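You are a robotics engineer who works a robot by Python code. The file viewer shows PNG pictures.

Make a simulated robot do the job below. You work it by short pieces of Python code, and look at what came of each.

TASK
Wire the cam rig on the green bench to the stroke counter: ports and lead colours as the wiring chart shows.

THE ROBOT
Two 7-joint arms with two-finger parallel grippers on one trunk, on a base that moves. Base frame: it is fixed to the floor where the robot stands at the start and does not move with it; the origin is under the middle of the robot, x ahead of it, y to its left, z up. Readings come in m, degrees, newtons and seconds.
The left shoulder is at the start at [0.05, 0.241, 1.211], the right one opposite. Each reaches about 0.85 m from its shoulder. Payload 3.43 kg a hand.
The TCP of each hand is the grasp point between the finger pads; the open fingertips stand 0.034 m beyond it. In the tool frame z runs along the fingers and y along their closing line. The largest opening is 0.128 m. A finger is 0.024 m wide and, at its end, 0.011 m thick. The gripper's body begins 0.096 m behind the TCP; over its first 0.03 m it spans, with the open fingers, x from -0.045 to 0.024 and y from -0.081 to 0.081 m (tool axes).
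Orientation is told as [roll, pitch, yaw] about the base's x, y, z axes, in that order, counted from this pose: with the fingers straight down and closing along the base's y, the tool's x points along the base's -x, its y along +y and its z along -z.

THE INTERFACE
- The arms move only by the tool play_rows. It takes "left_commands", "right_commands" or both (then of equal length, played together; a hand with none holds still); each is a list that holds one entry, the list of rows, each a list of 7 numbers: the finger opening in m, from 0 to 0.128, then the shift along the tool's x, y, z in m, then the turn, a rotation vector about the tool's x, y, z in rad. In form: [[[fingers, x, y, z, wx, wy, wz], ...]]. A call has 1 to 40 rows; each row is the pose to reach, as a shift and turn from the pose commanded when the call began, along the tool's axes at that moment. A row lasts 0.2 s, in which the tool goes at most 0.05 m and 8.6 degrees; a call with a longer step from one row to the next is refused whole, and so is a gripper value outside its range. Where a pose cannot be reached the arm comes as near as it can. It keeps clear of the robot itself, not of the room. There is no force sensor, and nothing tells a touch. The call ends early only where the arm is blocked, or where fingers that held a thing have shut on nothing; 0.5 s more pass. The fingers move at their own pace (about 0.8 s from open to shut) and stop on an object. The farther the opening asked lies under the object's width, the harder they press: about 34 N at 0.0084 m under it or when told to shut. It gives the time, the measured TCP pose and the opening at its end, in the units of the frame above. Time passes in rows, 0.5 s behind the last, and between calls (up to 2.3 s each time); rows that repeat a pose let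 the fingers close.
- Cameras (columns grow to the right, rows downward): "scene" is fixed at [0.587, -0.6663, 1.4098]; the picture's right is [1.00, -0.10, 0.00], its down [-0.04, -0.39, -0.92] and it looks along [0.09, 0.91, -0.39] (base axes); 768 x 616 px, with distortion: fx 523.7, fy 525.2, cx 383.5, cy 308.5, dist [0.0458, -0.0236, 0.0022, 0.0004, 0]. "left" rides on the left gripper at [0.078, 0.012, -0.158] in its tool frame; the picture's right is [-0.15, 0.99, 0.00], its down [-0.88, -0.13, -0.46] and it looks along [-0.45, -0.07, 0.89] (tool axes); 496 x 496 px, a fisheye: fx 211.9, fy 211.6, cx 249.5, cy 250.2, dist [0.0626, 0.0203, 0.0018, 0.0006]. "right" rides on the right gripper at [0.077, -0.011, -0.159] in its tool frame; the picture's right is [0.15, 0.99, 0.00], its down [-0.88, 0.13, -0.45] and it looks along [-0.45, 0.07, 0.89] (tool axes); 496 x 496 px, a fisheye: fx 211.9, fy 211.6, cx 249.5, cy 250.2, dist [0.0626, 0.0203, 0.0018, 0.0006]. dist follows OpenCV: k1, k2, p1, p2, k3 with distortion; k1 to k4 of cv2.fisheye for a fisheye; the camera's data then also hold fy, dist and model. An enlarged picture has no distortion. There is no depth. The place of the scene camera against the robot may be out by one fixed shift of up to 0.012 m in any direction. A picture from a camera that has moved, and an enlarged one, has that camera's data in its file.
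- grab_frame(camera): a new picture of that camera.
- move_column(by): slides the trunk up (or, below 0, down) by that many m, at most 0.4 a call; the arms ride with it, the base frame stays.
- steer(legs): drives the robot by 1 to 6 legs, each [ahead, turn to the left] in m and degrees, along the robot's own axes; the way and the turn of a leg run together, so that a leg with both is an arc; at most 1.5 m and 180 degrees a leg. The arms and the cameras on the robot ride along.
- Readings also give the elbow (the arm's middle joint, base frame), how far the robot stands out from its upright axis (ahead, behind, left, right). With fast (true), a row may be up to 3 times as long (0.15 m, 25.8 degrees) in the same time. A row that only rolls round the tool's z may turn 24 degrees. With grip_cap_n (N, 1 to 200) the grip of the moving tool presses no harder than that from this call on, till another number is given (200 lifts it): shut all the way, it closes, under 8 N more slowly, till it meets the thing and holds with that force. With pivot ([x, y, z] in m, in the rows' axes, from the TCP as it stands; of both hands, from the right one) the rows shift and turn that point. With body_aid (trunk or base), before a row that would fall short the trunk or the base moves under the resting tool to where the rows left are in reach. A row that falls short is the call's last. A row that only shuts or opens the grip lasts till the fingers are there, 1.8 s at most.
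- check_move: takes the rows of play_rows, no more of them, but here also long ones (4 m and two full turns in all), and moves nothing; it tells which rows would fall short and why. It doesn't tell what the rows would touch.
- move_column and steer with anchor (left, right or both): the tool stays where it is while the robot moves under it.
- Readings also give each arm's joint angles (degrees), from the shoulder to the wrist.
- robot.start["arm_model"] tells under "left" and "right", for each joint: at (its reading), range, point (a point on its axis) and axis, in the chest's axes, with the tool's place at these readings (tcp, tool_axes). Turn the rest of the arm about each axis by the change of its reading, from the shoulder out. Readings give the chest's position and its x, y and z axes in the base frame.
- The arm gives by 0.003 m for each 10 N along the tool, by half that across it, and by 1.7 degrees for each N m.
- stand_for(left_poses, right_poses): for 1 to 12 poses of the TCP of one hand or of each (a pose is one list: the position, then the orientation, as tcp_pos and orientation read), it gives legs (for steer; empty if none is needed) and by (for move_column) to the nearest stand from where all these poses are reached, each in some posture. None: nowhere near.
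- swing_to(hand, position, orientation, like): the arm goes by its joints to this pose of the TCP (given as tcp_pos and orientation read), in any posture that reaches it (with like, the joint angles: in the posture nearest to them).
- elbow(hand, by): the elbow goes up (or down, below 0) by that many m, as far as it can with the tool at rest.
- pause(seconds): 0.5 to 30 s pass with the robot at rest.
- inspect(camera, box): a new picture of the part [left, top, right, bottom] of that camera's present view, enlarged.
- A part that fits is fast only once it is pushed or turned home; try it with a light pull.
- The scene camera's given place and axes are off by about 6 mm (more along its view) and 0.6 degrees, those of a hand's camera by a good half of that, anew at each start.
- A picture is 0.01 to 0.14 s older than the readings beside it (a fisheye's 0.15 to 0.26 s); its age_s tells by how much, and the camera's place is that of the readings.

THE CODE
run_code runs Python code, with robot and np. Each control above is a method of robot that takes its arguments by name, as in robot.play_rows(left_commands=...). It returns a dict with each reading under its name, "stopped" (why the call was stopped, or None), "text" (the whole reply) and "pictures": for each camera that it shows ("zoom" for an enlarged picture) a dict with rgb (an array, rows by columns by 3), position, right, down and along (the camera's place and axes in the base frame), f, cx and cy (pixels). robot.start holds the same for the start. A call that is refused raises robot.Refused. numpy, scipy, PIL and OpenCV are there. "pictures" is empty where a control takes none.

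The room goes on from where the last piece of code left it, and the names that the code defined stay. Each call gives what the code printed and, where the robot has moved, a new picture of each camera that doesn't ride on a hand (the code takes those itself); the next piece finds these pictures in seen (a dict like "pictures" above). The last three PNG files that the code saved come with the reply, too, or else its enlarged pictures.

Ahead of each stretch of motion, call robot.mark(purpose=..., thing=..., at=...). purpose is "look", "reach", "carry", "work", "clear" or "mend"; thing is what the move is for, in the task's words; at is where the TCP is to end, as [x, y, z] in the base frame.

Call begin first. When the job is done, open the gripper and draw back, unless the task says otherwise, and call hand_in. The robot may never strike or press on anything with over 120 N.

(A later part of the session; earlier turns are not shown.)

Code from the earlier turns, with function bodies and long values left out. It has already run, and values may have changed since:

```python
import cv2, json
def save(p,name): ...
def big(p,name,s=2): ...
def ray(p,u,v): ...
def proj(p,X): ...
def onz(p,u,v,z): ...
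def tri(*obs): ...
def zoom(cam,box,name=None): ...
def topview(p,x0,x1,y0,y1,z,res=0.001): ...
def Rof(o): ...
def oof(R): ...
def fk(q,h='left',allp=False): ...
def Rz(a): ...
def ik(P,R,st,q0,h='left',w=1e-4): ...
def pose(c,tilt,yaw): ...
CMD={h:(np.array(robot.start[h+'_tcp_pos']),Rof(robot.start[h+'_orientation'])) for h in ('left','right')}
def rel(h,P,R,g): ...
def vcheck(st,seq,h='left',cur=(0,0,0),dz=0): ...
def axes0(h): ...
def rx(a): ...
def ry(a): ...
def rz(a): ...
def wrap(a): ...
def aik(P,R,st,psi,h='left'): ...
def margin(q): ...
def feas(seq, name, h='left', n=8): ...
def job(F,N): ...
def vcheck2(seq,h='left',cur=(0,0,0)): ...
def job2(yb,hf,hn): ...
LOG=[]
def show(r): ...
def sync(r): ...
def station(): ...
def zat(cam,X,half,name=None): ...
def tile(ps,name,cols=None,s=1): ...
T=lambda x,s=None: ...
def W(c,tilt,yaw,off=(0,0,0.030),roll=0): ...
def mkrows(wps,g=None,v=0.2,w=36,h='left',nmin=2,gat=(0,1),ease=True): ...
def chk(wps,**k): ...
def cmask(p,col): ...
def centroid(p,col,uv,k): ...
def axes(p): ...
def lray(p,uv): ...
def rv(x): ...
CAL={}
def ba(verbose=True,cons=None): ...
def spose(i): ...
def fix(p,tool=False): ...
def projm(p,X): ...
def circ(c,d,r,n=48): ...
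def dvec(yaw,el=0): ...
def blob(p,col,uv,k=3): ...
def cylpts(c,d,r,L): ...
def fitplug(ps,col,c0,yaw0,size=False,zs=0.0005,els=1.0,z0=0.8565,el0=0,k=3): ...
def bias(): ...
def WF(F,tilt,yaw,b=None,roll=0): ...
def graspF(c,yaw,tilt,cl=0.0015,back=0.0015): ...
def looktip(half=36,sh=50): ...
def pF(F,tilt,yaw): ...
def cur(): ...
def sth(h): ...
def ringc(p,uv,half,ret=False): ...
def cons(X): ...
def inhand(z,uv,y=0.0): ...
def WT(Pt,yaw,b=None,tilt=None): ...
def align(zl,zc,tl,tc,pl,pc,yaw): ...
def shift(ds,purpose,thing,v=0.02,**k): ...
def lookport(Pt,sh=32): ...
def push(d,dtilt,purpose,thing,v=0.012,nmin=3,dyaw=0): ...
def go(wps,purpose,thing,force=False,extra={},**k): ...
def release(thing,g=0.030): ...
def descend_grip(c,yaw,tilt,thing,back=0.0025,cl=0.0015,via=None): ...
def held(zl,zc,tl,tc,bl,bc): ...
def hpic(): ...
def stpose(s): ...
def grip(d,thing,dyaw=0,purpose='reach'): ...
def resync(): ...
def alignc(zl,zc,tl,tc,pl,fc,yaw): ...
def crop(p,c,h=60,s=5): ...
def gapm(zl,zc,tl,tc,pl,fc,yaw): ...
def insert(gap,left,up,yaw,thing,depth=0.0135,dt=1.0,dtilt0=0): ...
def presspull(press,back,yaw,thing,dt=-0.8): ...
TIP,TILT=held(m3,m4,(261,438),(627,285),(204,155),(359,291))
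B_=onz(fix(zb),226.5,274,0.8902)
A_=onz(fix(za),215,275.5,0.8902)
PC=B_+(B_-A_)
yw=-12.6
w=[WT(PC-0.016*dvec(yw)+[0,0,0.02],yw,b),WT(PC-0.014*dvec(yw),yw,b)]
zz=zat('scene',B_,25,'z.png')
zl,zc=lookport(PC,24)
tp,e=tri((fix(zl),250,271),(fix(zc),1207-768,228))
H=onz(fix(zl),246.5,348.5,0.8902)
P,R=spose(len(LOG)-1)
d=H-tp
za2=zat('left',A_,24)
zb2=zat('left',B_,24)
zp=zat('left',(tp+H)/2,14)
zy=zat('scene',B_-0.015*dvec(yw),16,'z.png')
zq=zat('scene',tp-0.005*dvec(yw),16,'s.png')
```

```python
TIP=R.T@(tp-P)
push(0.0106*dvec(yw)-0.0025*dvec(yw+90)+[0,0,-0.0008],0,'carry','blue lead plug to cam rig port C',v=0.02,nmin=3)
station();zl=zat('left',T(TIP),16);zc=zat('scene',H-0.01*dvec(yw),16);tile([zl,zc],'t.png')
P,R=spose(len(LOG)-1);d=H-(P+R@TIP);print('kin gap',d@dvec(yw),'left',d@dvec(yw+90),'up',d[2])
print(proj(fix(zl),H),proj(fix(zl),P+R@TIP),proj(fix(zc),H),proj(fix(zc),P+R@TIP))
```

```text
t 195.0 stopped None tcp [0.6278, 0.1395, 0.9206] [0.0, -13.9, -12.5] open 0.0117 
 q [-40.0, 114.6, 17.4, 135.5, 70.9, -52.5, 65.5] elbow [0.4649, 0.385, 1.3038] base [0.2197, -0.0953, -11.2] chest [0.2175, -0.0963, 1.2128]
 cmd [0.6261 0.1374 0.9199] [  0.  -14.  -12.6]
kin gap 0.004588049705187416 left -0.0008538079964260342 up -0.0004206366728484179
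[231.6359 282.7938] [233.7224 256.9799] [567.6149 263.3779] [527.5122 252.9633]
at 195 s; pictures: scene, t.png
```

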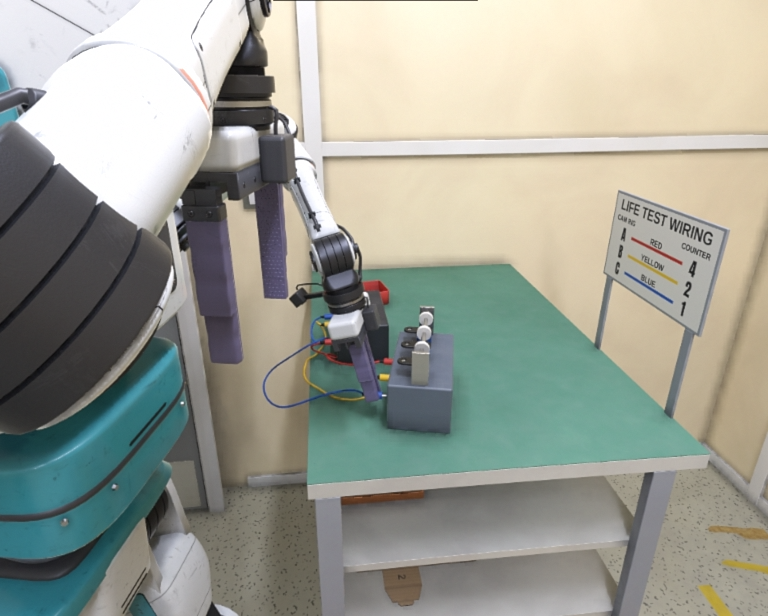

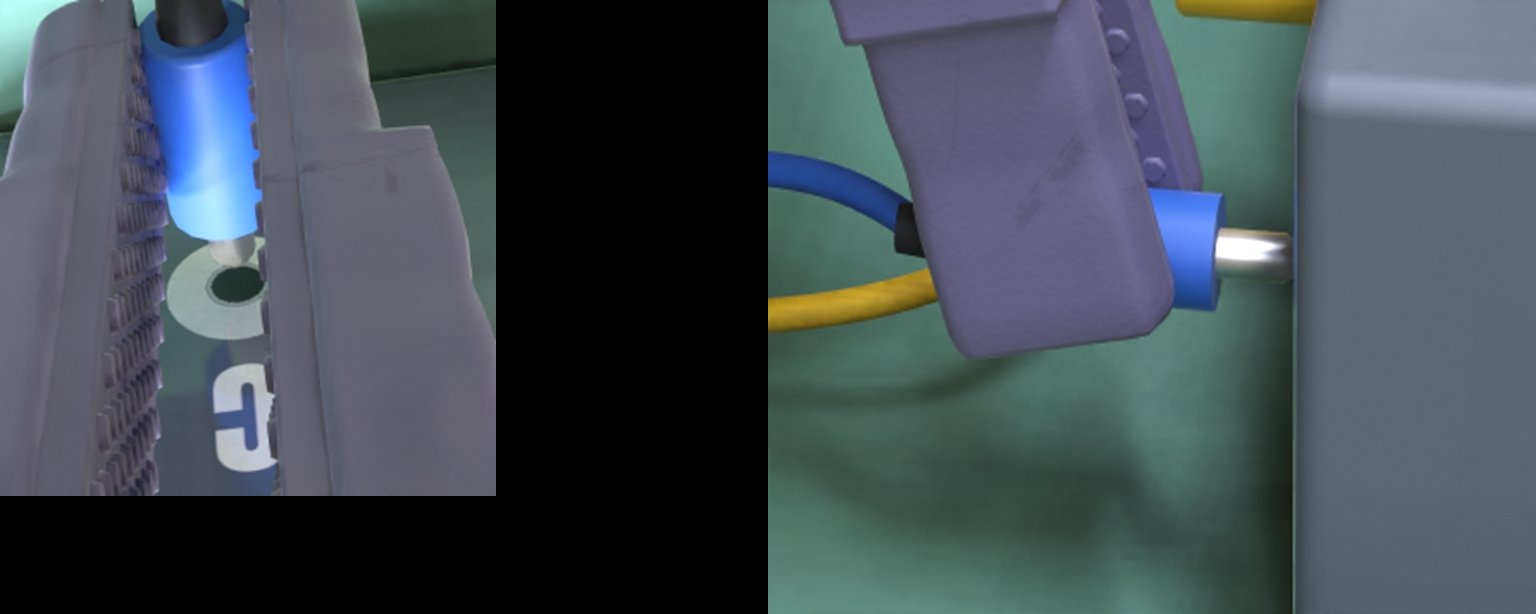

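```python
tp2,e=tri((fix(zl),233.7,257),(fix(zc),1300-768,258))
H2=onz(fix(zl),236,285,0.8902)
d=H2-tp2;print(tp2,H2,'gap',d@dvec(yw),'left',d@dvec(yw+90),'up',d[2])
```

```text
[0.659  0.1316 0.89  ] [0.6633 0.1303 0.8902] gap 0.0045206645912070345 left -0.0003278775558454453 up 0.00016184417032394371
at 195 s; pictures: none, as the robot has not moved
```

```python
zc0=zc
n=dvec(yw);P,R=CMD['left'];t=P+R@TIP-0.0003*dvec(yw+90)+[0,0,0.0001];o=oof(R);R2=Rof([o[0],o[1]-1.0,o[2]])
go([(t+n*0.0075-R@TIP,R),(t+n*(0.0045+0.0145)-R2@TIP,R2)],'work','blue lead plug into cam rig port C',v=0.018)
station();zl=zat('left',T(TIP),24);zc=zat('scene',H-0.01*dvec(yw),16);tile([zl,zc],'t.png')
P,R=spose(len(LOG)-1);d=H2-(P+R@TIP);print('kin gap',d@dvec(yw),'left',d@dvec(yw+90),'up',d[2],oof(R))
```

```text
t 196.9 stopped None tcp [0.6408, 0.1349, 0.9189] [0.2, -14.1, -12.3] open 0.0117 
 q [-42.5, 117.3, 19.6, 133.0, 72.0, -51.0, 66.0] elbow [0.4777, 0.377, 1.3094] base [0.2197, -0.0953, -11.2] chest [0.2169, -0.0968, 1.212]
 cmd [0.644  0.1331 0.9195] [ -0.  -15.  -12.6]
kin gap -0.008938462642686641 left 0.0006376064749082725 up 0.0005571567439975889 [  0.163  -14.1214 -12.2804]
at 197 s; pictures: scene, t.png
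```

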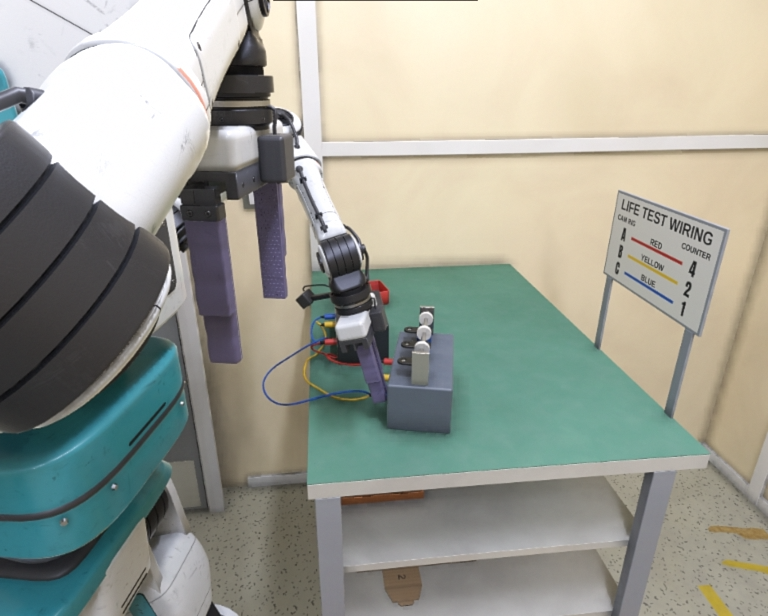

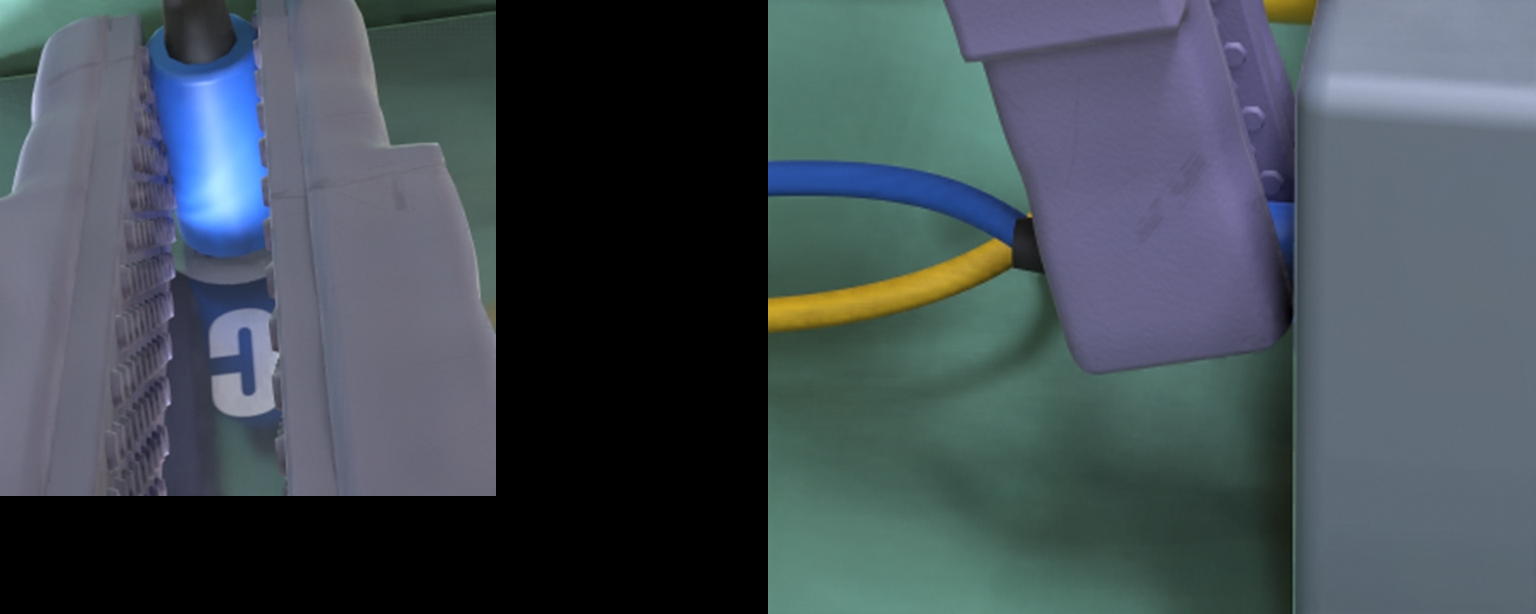

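```python
def circ(p,c,r,img,col):
    pts=[proj(p,c+r*(np.cos(a)*dvec(yw+90)+np.sin(a)*np.array([0,0,1]))) for a in np.linspace(0,2*np.pi,48)]
    for q in pts: cv2.circle(img,(int(round(q[0]*2+.5)),int(round(q[1]*2+.5))),1,col,-1)
zp=zat('left',H2-0.005*dvec(yw),14);zb3=zat('left',B_,14)
from PIL import Image
ims=[]
for z_,c in ((zp,H2),(zb3,B_)):
    im=cv2.resize(np.asarray(z_['rgb']).astype(np.uint8),None,fx=2,fy=2,interpolation=cv2.INTER_CUBIC)
    circ(fix(z_),c,0.009,im,(255,0,0));circ(fix(z_),c,0.0065,im,(0,255,0))
    u,v=proj(fix(z_),c)*2;u,v=int(u),int(v)
    ims.append(cv2.resize(im[v-200:v+200,u-200:u+200],None,fx=2,fy=2,interpolation=cv2.INTER_CUBIC))
Image.fromarray(np.hstack(ims)).save('t.png')
```

```text
at 197 s; pictures: t.png
```

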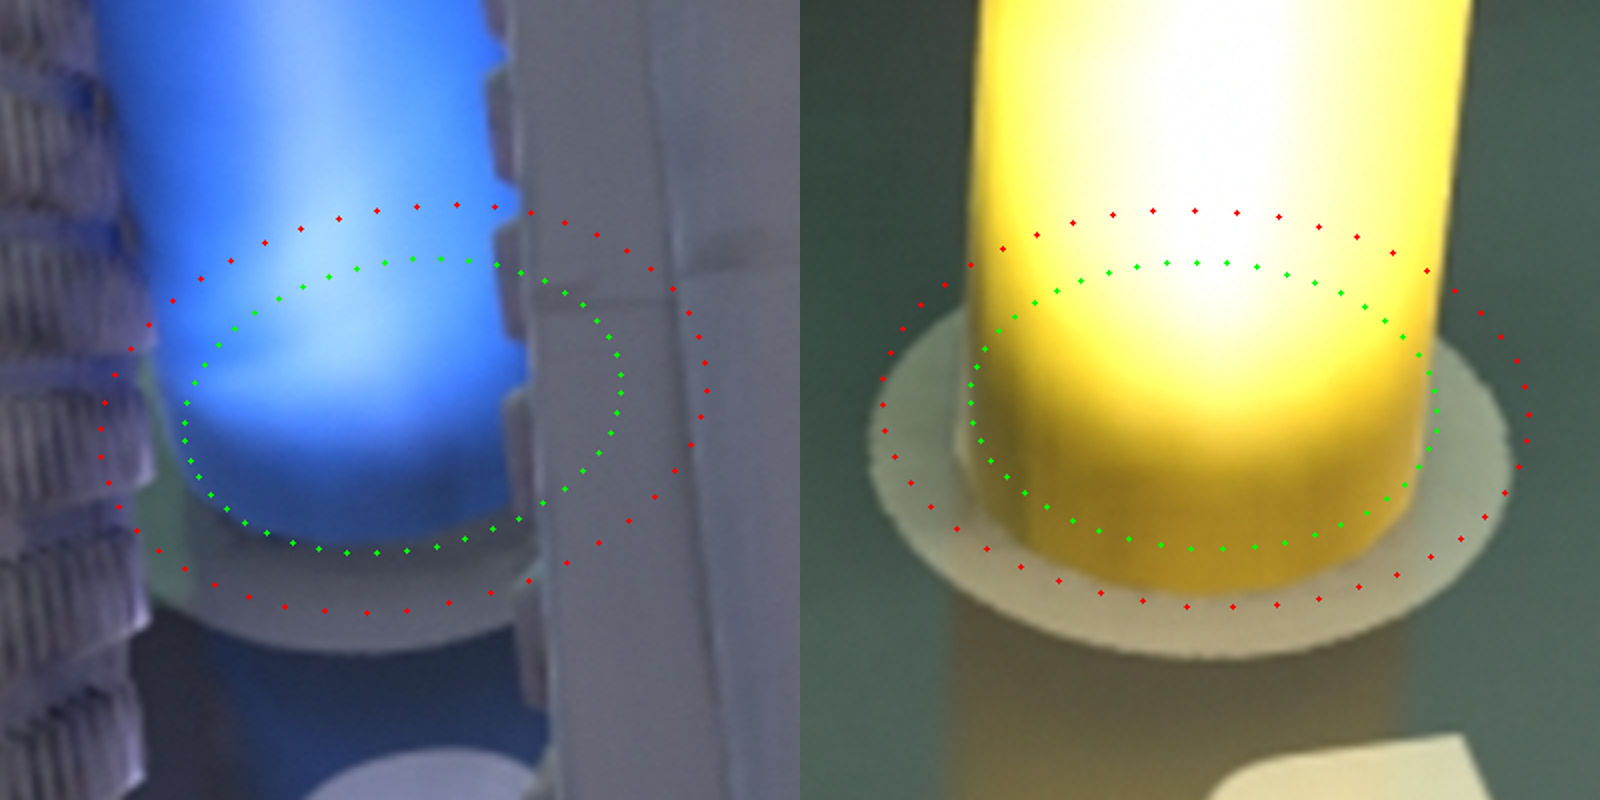

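```python
def flush():
    station();zp=zat('left',H2-0.005*dvec(yw),14);zb3=zat('left',B_,14);ims=[]
    for z_,c in ((zp,H2),(zb3,B_)):
        im=cv2.resize(np.asarray(z_['rgb']).astype(np.uint8),None,fx=2,fy=2,interpolation=cv2.INTER_CUBIC)
        circ(fix(z_),c,0.009,im,(255,0,0));circ(fix(z_),c,0.0065,im,(0,255,0))
        u,v=proj(fix(z_),c)*2;u,v=int(u),int(v)
        ims.append(cv2.resize(im[v-200:v+200,u-200:u+200],None,fx=2,fy=2,interpolation=cv2.INTER_CUBIC))
    Image.fromarray(np.hstack(ims)).save('t.png');zat('scene',H-0.01*dvec(yw),16,'s.png')
    P,R=spose(len(LOG)-1);d=H2-(P+R@TIP);print('kin gap',d@dvec(yw),'left',d@dvec(yw+90),'up',d[2],oof(R))
push(0.0025*dvec(yw)+[0,0,0.0003],0.3,'work','blue lead plug into cam rig port C',v=0.012,nmin=2)
flush()
```

```text
t 197.4 stopped None tcp [0.6407, 0.1348, 0.9189] [0.4, -14.4, -12.4] open 0.0117 
 q [-42.8, 117.6, 19.7, 133.1, 71.6, -51.0, 66.6] elbow [0.4784, 0.3763, 1.3089] base [0.2196, -0.0953, -11.2] chest [0.2164, -0.0968, 1.212]
 cmd [0.6463 0.1326 0.9196] [ -0.  -15.3 -12.6]
kin gap -0.009103909506299407 left 0.0009351255443789551 up -0.0003799955949315148 [  0.399  -14.3835 -12.3773]
at 197 s; pictures: scene, t.png, s.png
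```

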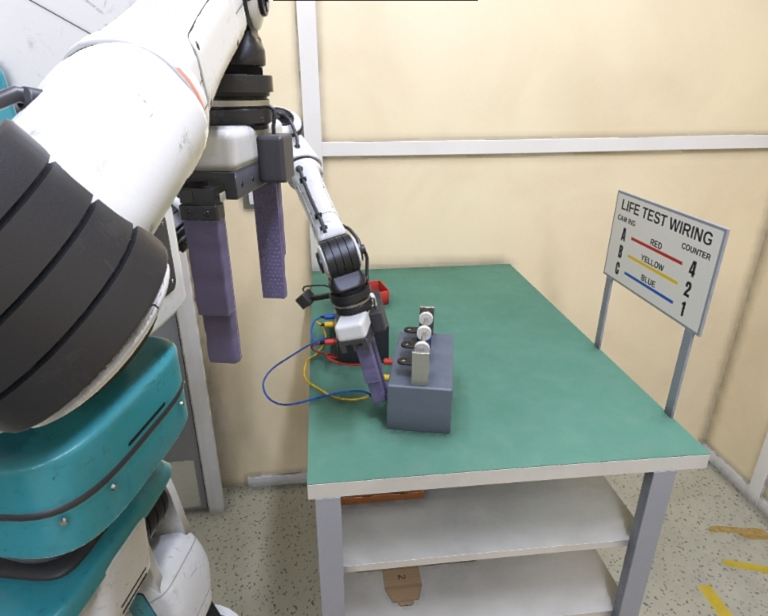

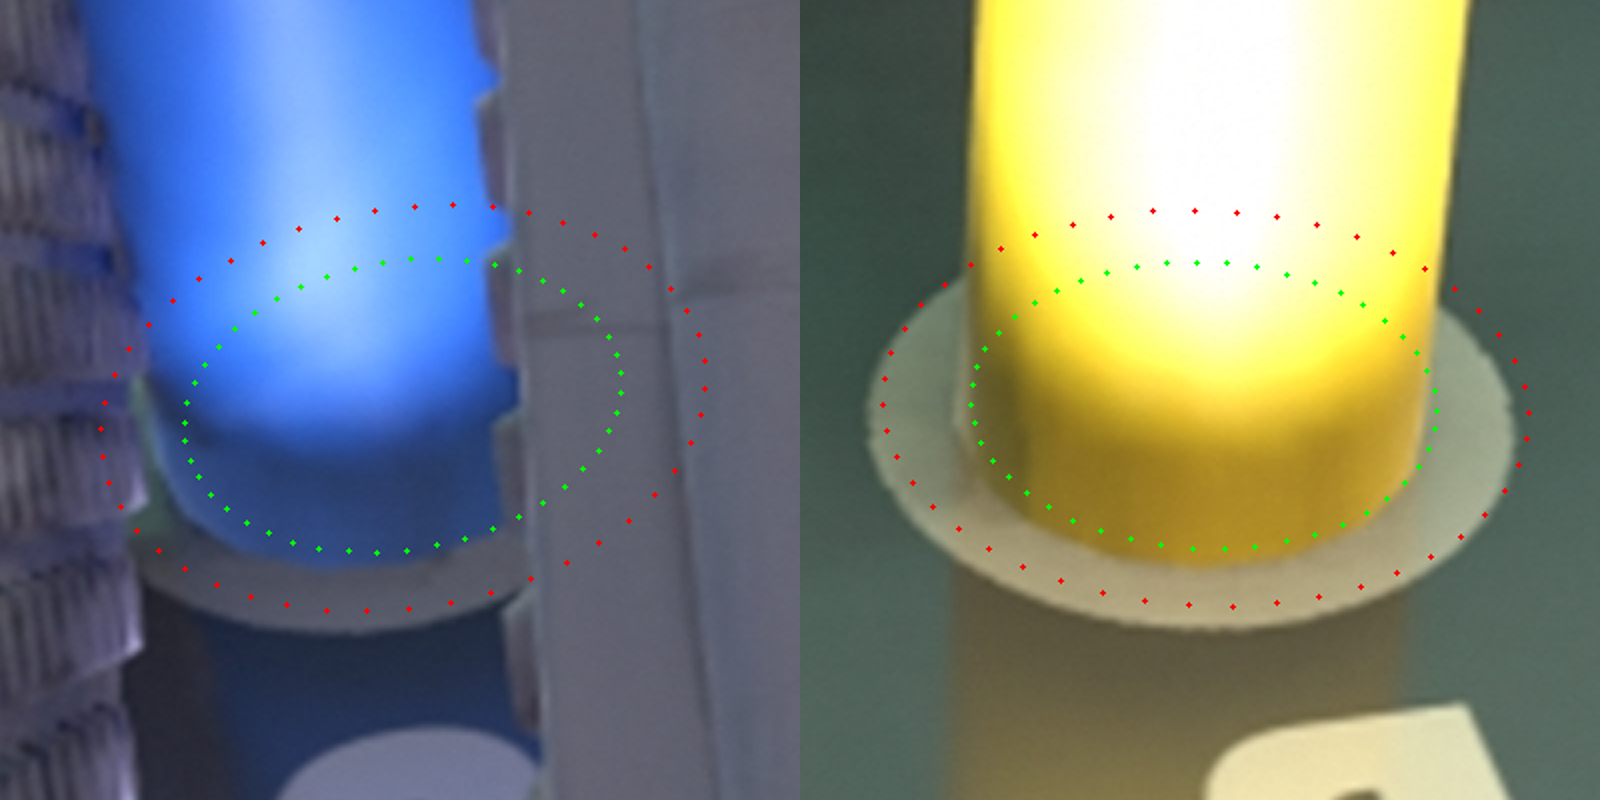

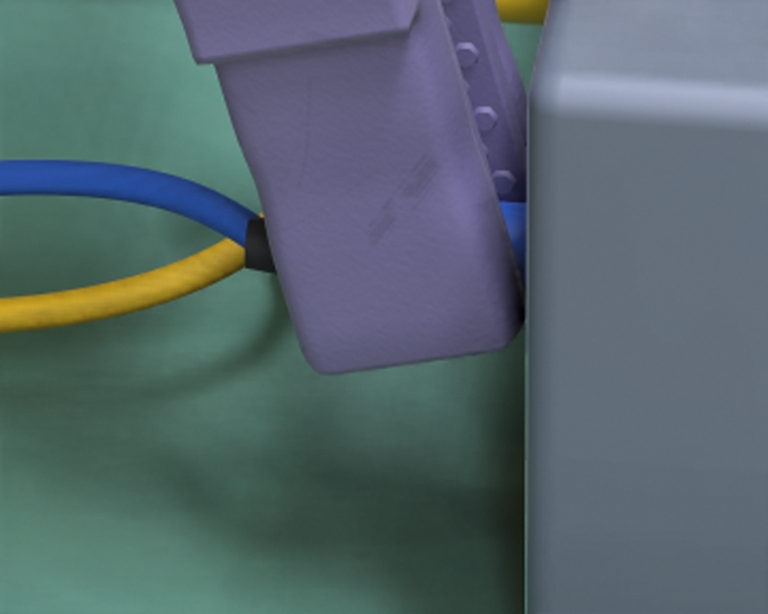

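```python
push(-0.0099*dvec(yw),-1.3,'work','blue lead plug in cam rig port C',v=0.02,nmin=2)
flush()
```

```text
t 198.3 stopped None tcp [0.6405, 0.135, 0.9187] [0.3, -14.8, -12.5] open 0.0117 
 q [-42.0, 116.7, 19.0, 133.8, 70.7, -51.2, 66.6] elbow [0.4733, 0.3783, 1.3085] base [0.2199, -0.0953, -11.3] chest [0.2192, -0.0968, 1.213]
 cmd [0.6373 0.1346 0.9203] [ -0.  -14.  -12.6]
kin gap -0.009013794389978154 left 0.0002408625777615206 up 0.0007994560423563168 [  0.2841 -14.6765 -12.5238]
at 198 s; pictures: scene, t.png, s.png
```

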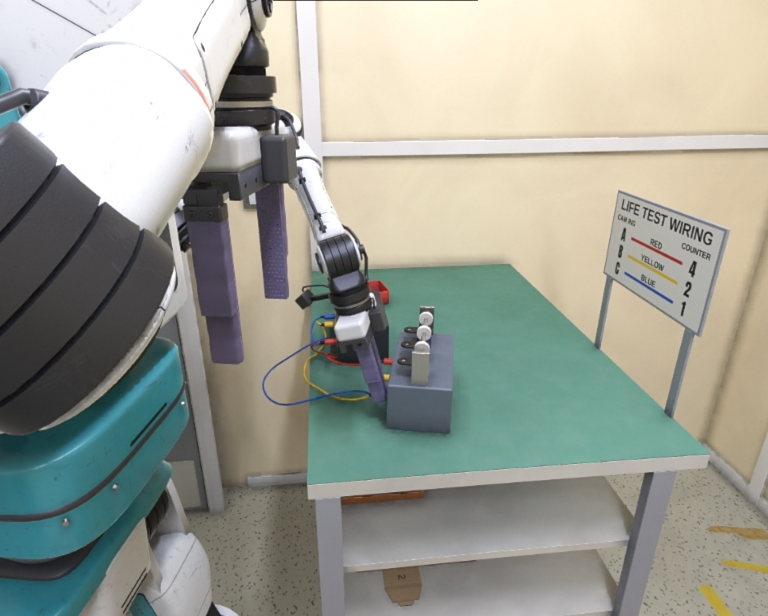

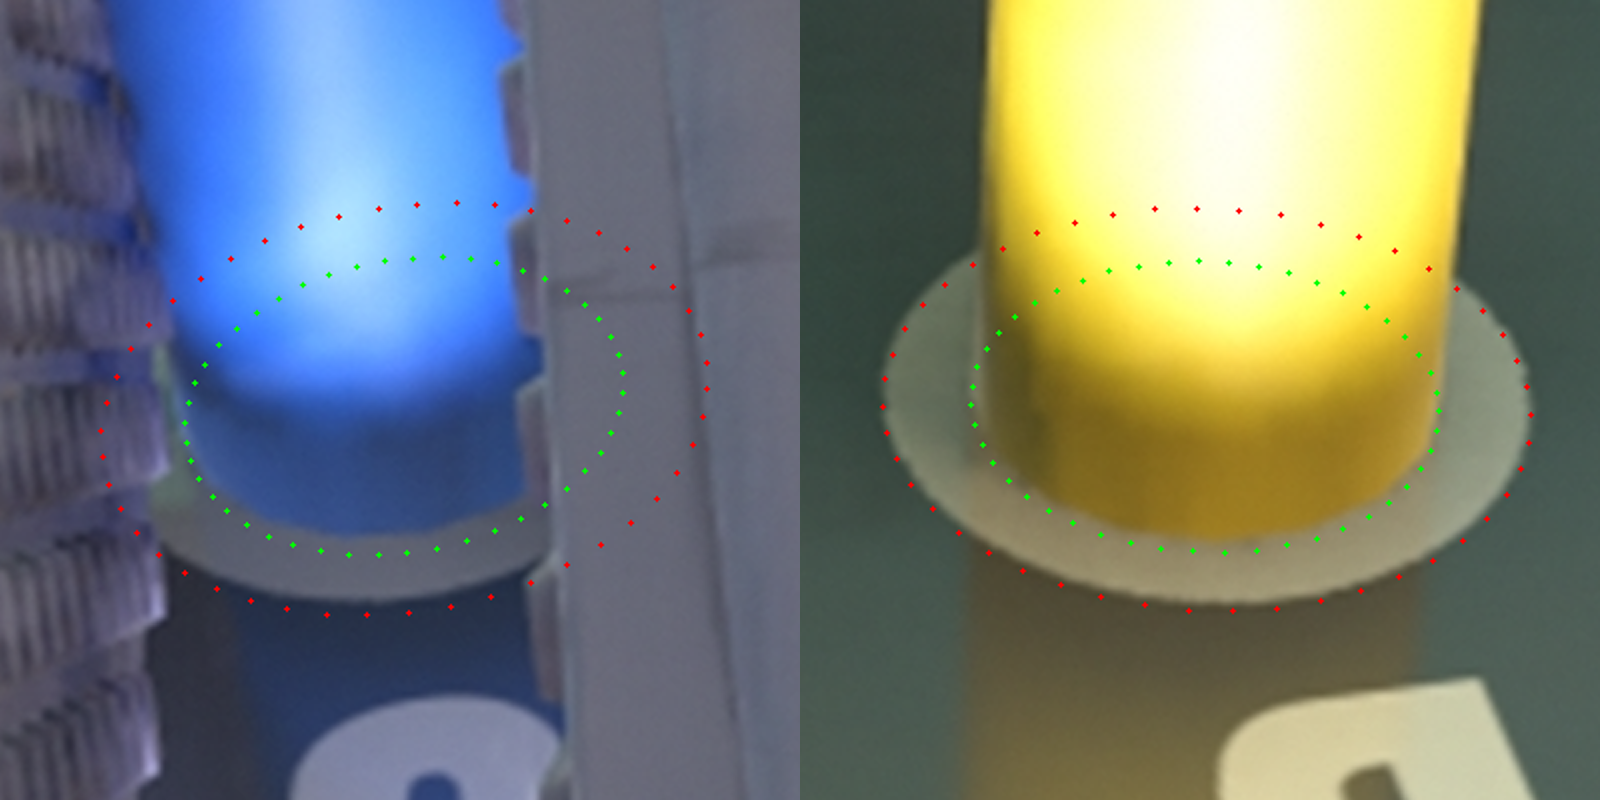

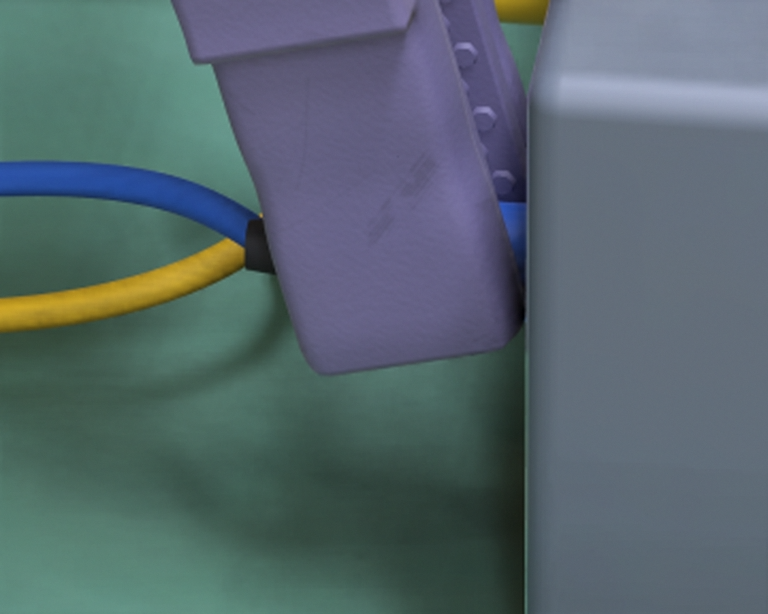

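```python
print(T([0,0,0.034]))
w=[WF([0.640,0.134,0.93],14,yw),WF([0.63,0.145,1.06],12,yw)]
print(chk(w))
```

```text
[0.649  0.1333 0.8858]
(7, 'every row is in reach')
at 198 s; pictures: scene
```

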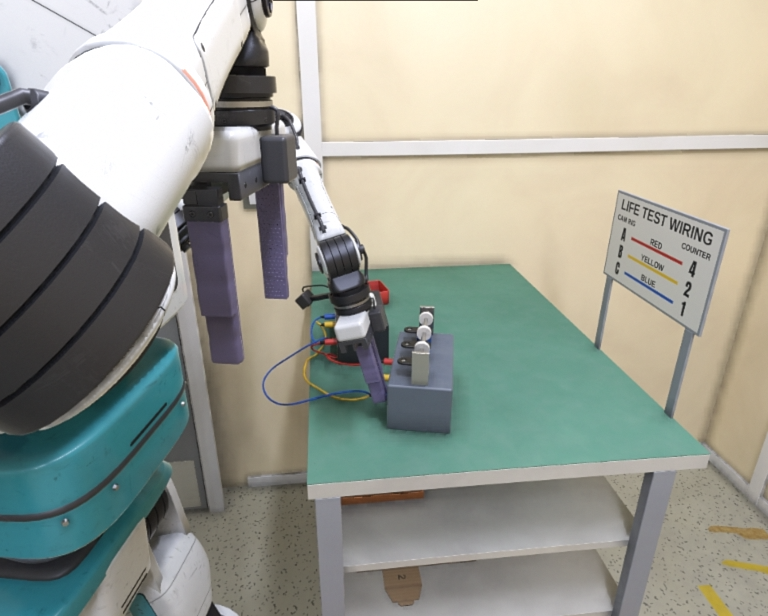

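```python
release('blue lead plug in cam rig port C',0.028)
w=[WF([0.637,0.1345,0.93],14,yw),WF([0.625,0.15,1.07],12,yw)]
go(w,'clear','blue lead plug in cam rig port C',v=0.15,g=0.09,gat=(0.45,0.9))
station();big(LOG[-1]['pic'],'l.png');zs=zoom('scene',[250,280,470,456],'s.png')
```

```text
t 198.9 stopped None tcp [0.6362, 0.1342, 0.9195] [0.2, -14.3, -12.4] open 0.0277 
 q [-42.0, 116.9, 19.1, 134.0, 71.3, -51.3, 66.6] elbow [0.4707, 0.3772, 1.3068] base [0.2196, -0.0953, -11.2] chest [0.218, -0.0973, 1.2131]
 cmd [0.6373 0.1346 0.9203] [ -0.  -14.  -12.6]
t 201.7 stopped None tcp [0.6191, 0.1515, 1.1025] [0.0, -12.3, -12.6] open 0.0891 
 q [-5.3, 110.2, 24.2, 131.8, 108.5, -81.0, 46.0] elbow [0.3952, 0.4059, 1.323] base [0.2197, -0.0953, -11.2] chest [0.2177, -0.0966, 1.214]
 cmd [0.6181 0.1515 1.1033] [ -0.  -12.  -12.6]
at 202 s; pictures: scene, l.png, s.png
```

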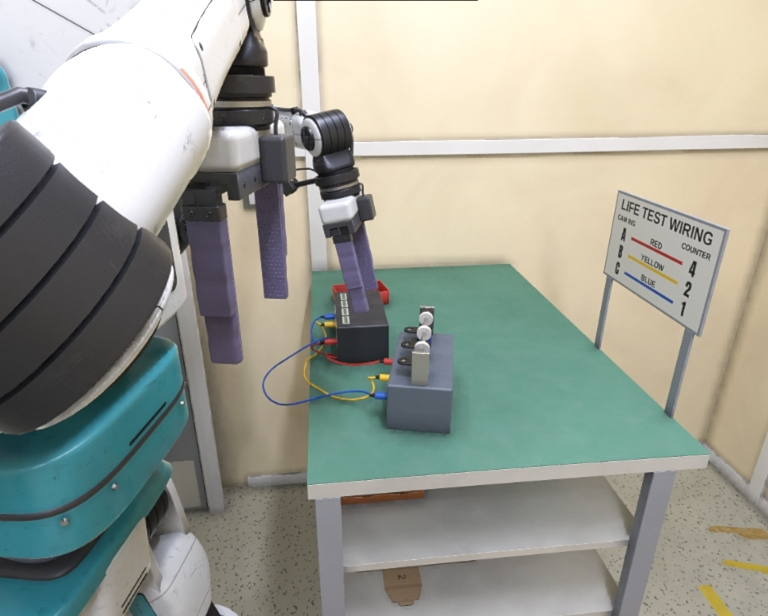

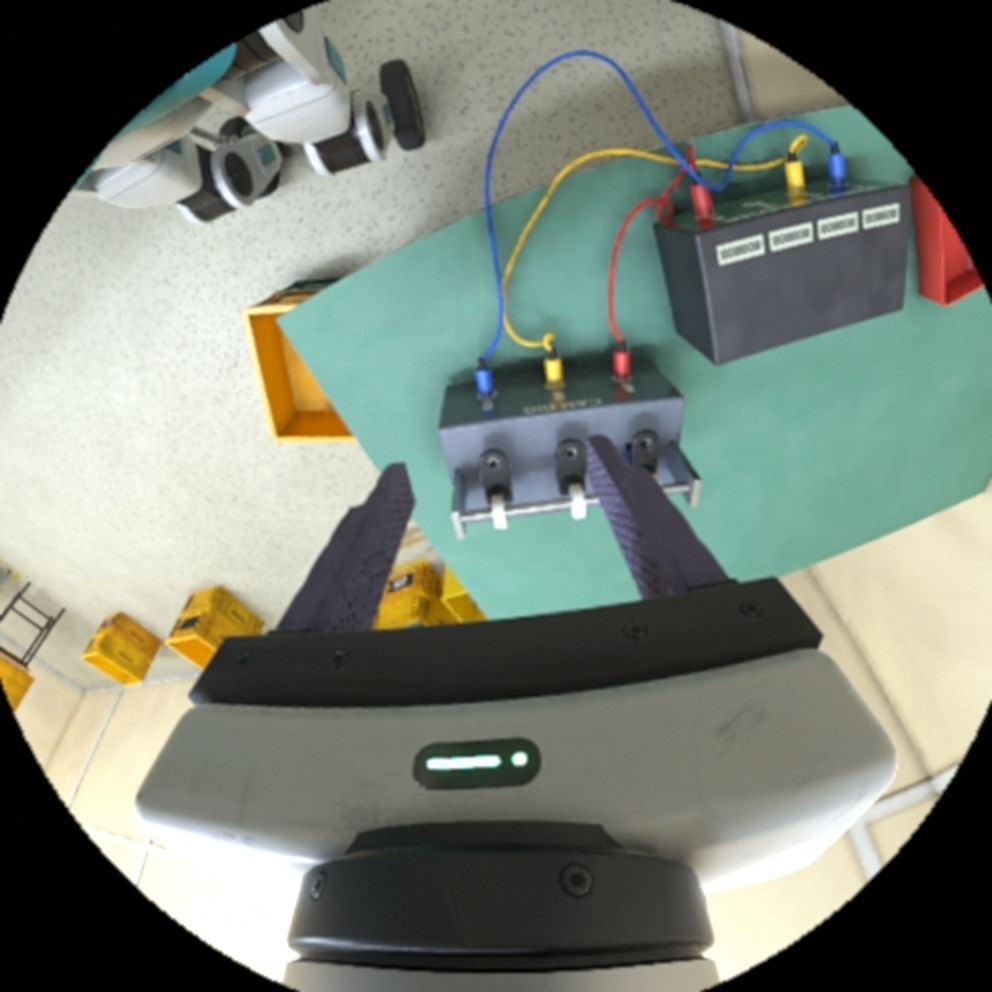

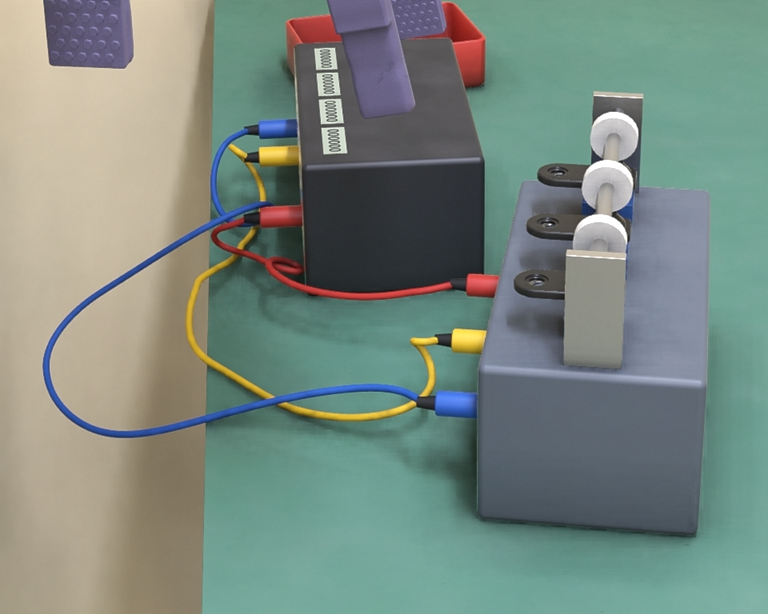

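```python
z1=zoom('left',[228,150,328,250]);z2=zoom('left',[335,55,435,155]);z3=zat('left',H2,16)
tile([z1,z2,z3],'t.png')
z4=zoom('scene',[305,305,360,349],'s.png');z5=zoom('scene',[575,185,765,337],'z.png')
```

```text
at 202 s; pictures: t.png, s.png, z.png
```

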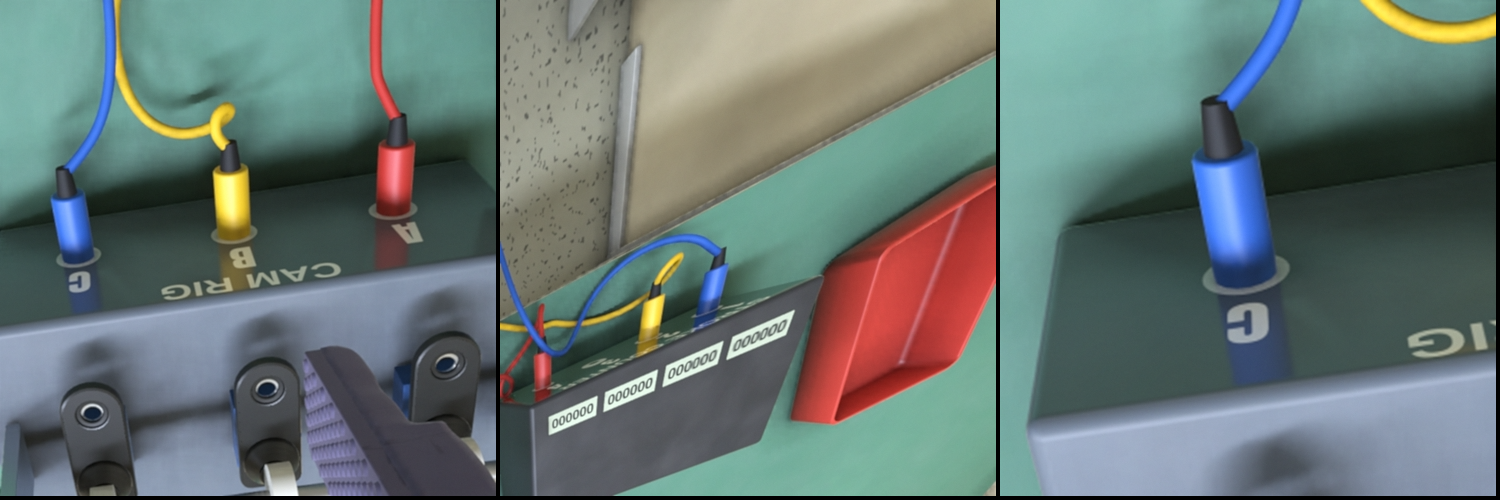

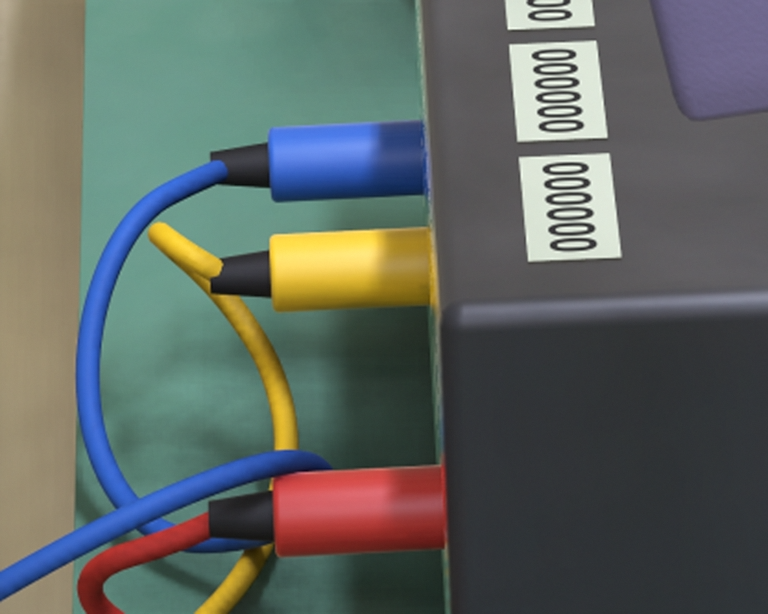

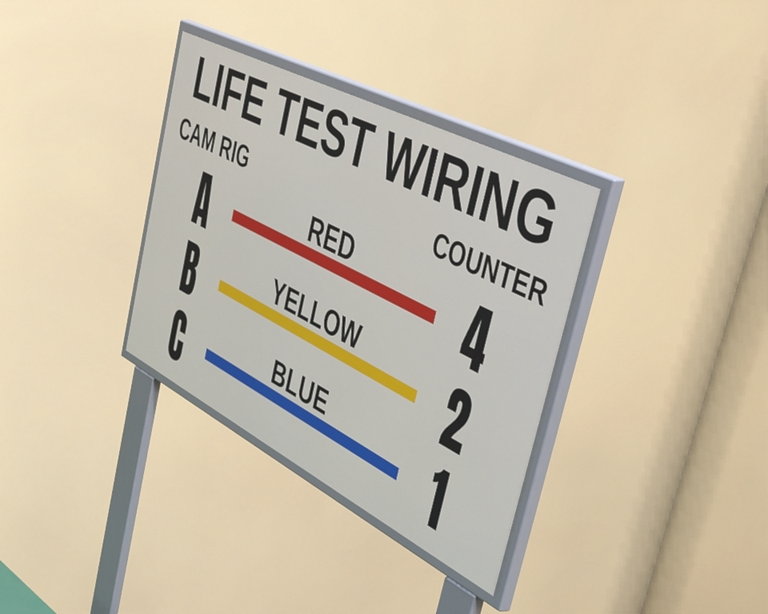

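```python
A0,B0,C0=[np.array(CAL['X'][k]) for k in 'ABC']
y0=np.degrees(np.arctan2(*(A0-C0)[[1,0]]))-90
print(A0,B0,C0,y0,yw-y0)
for nm,(a,l) in {'face centre':(0,0),'centre':(0.05,0),'front near corner':(0,-0.103),'back near corner':(0.1,-0.103),'front far':(0,0.103),'back far':(0.1,0.103)}.items():
    d=(B_+a*dvec(yw)+l*dvec(yw+90))-(B0+a*dvec(y0)+l*dvec(y0+90));print(nm,d,np.linalg.norm(d).round(4))
```

```text
[0.6914 0.2348 0.8902] [0.6932 0.1731 0.8902] [0.695  0.1113 0.8902] 1.6696002879845224 -14.269600287984522
face centre [-0.0166  0.0173 -0.    ] 0.024
centre [-0.0177  0.005  -0.    ] 0.0184
front near corner [-0.042   0.0198 -0.    ] 0.0464
back near corner [-0.0444 -0.005  -0.    ] 0.0447
front far [ 0.0089  0.0149 -0.    ] 0.0173
back far [ 0.0065 -0.0098 -0.    ] 0.0118
at 202 s; pictures: none, as the robot has not moved
```

Request:
hand_in()

```text
Handed in.
```

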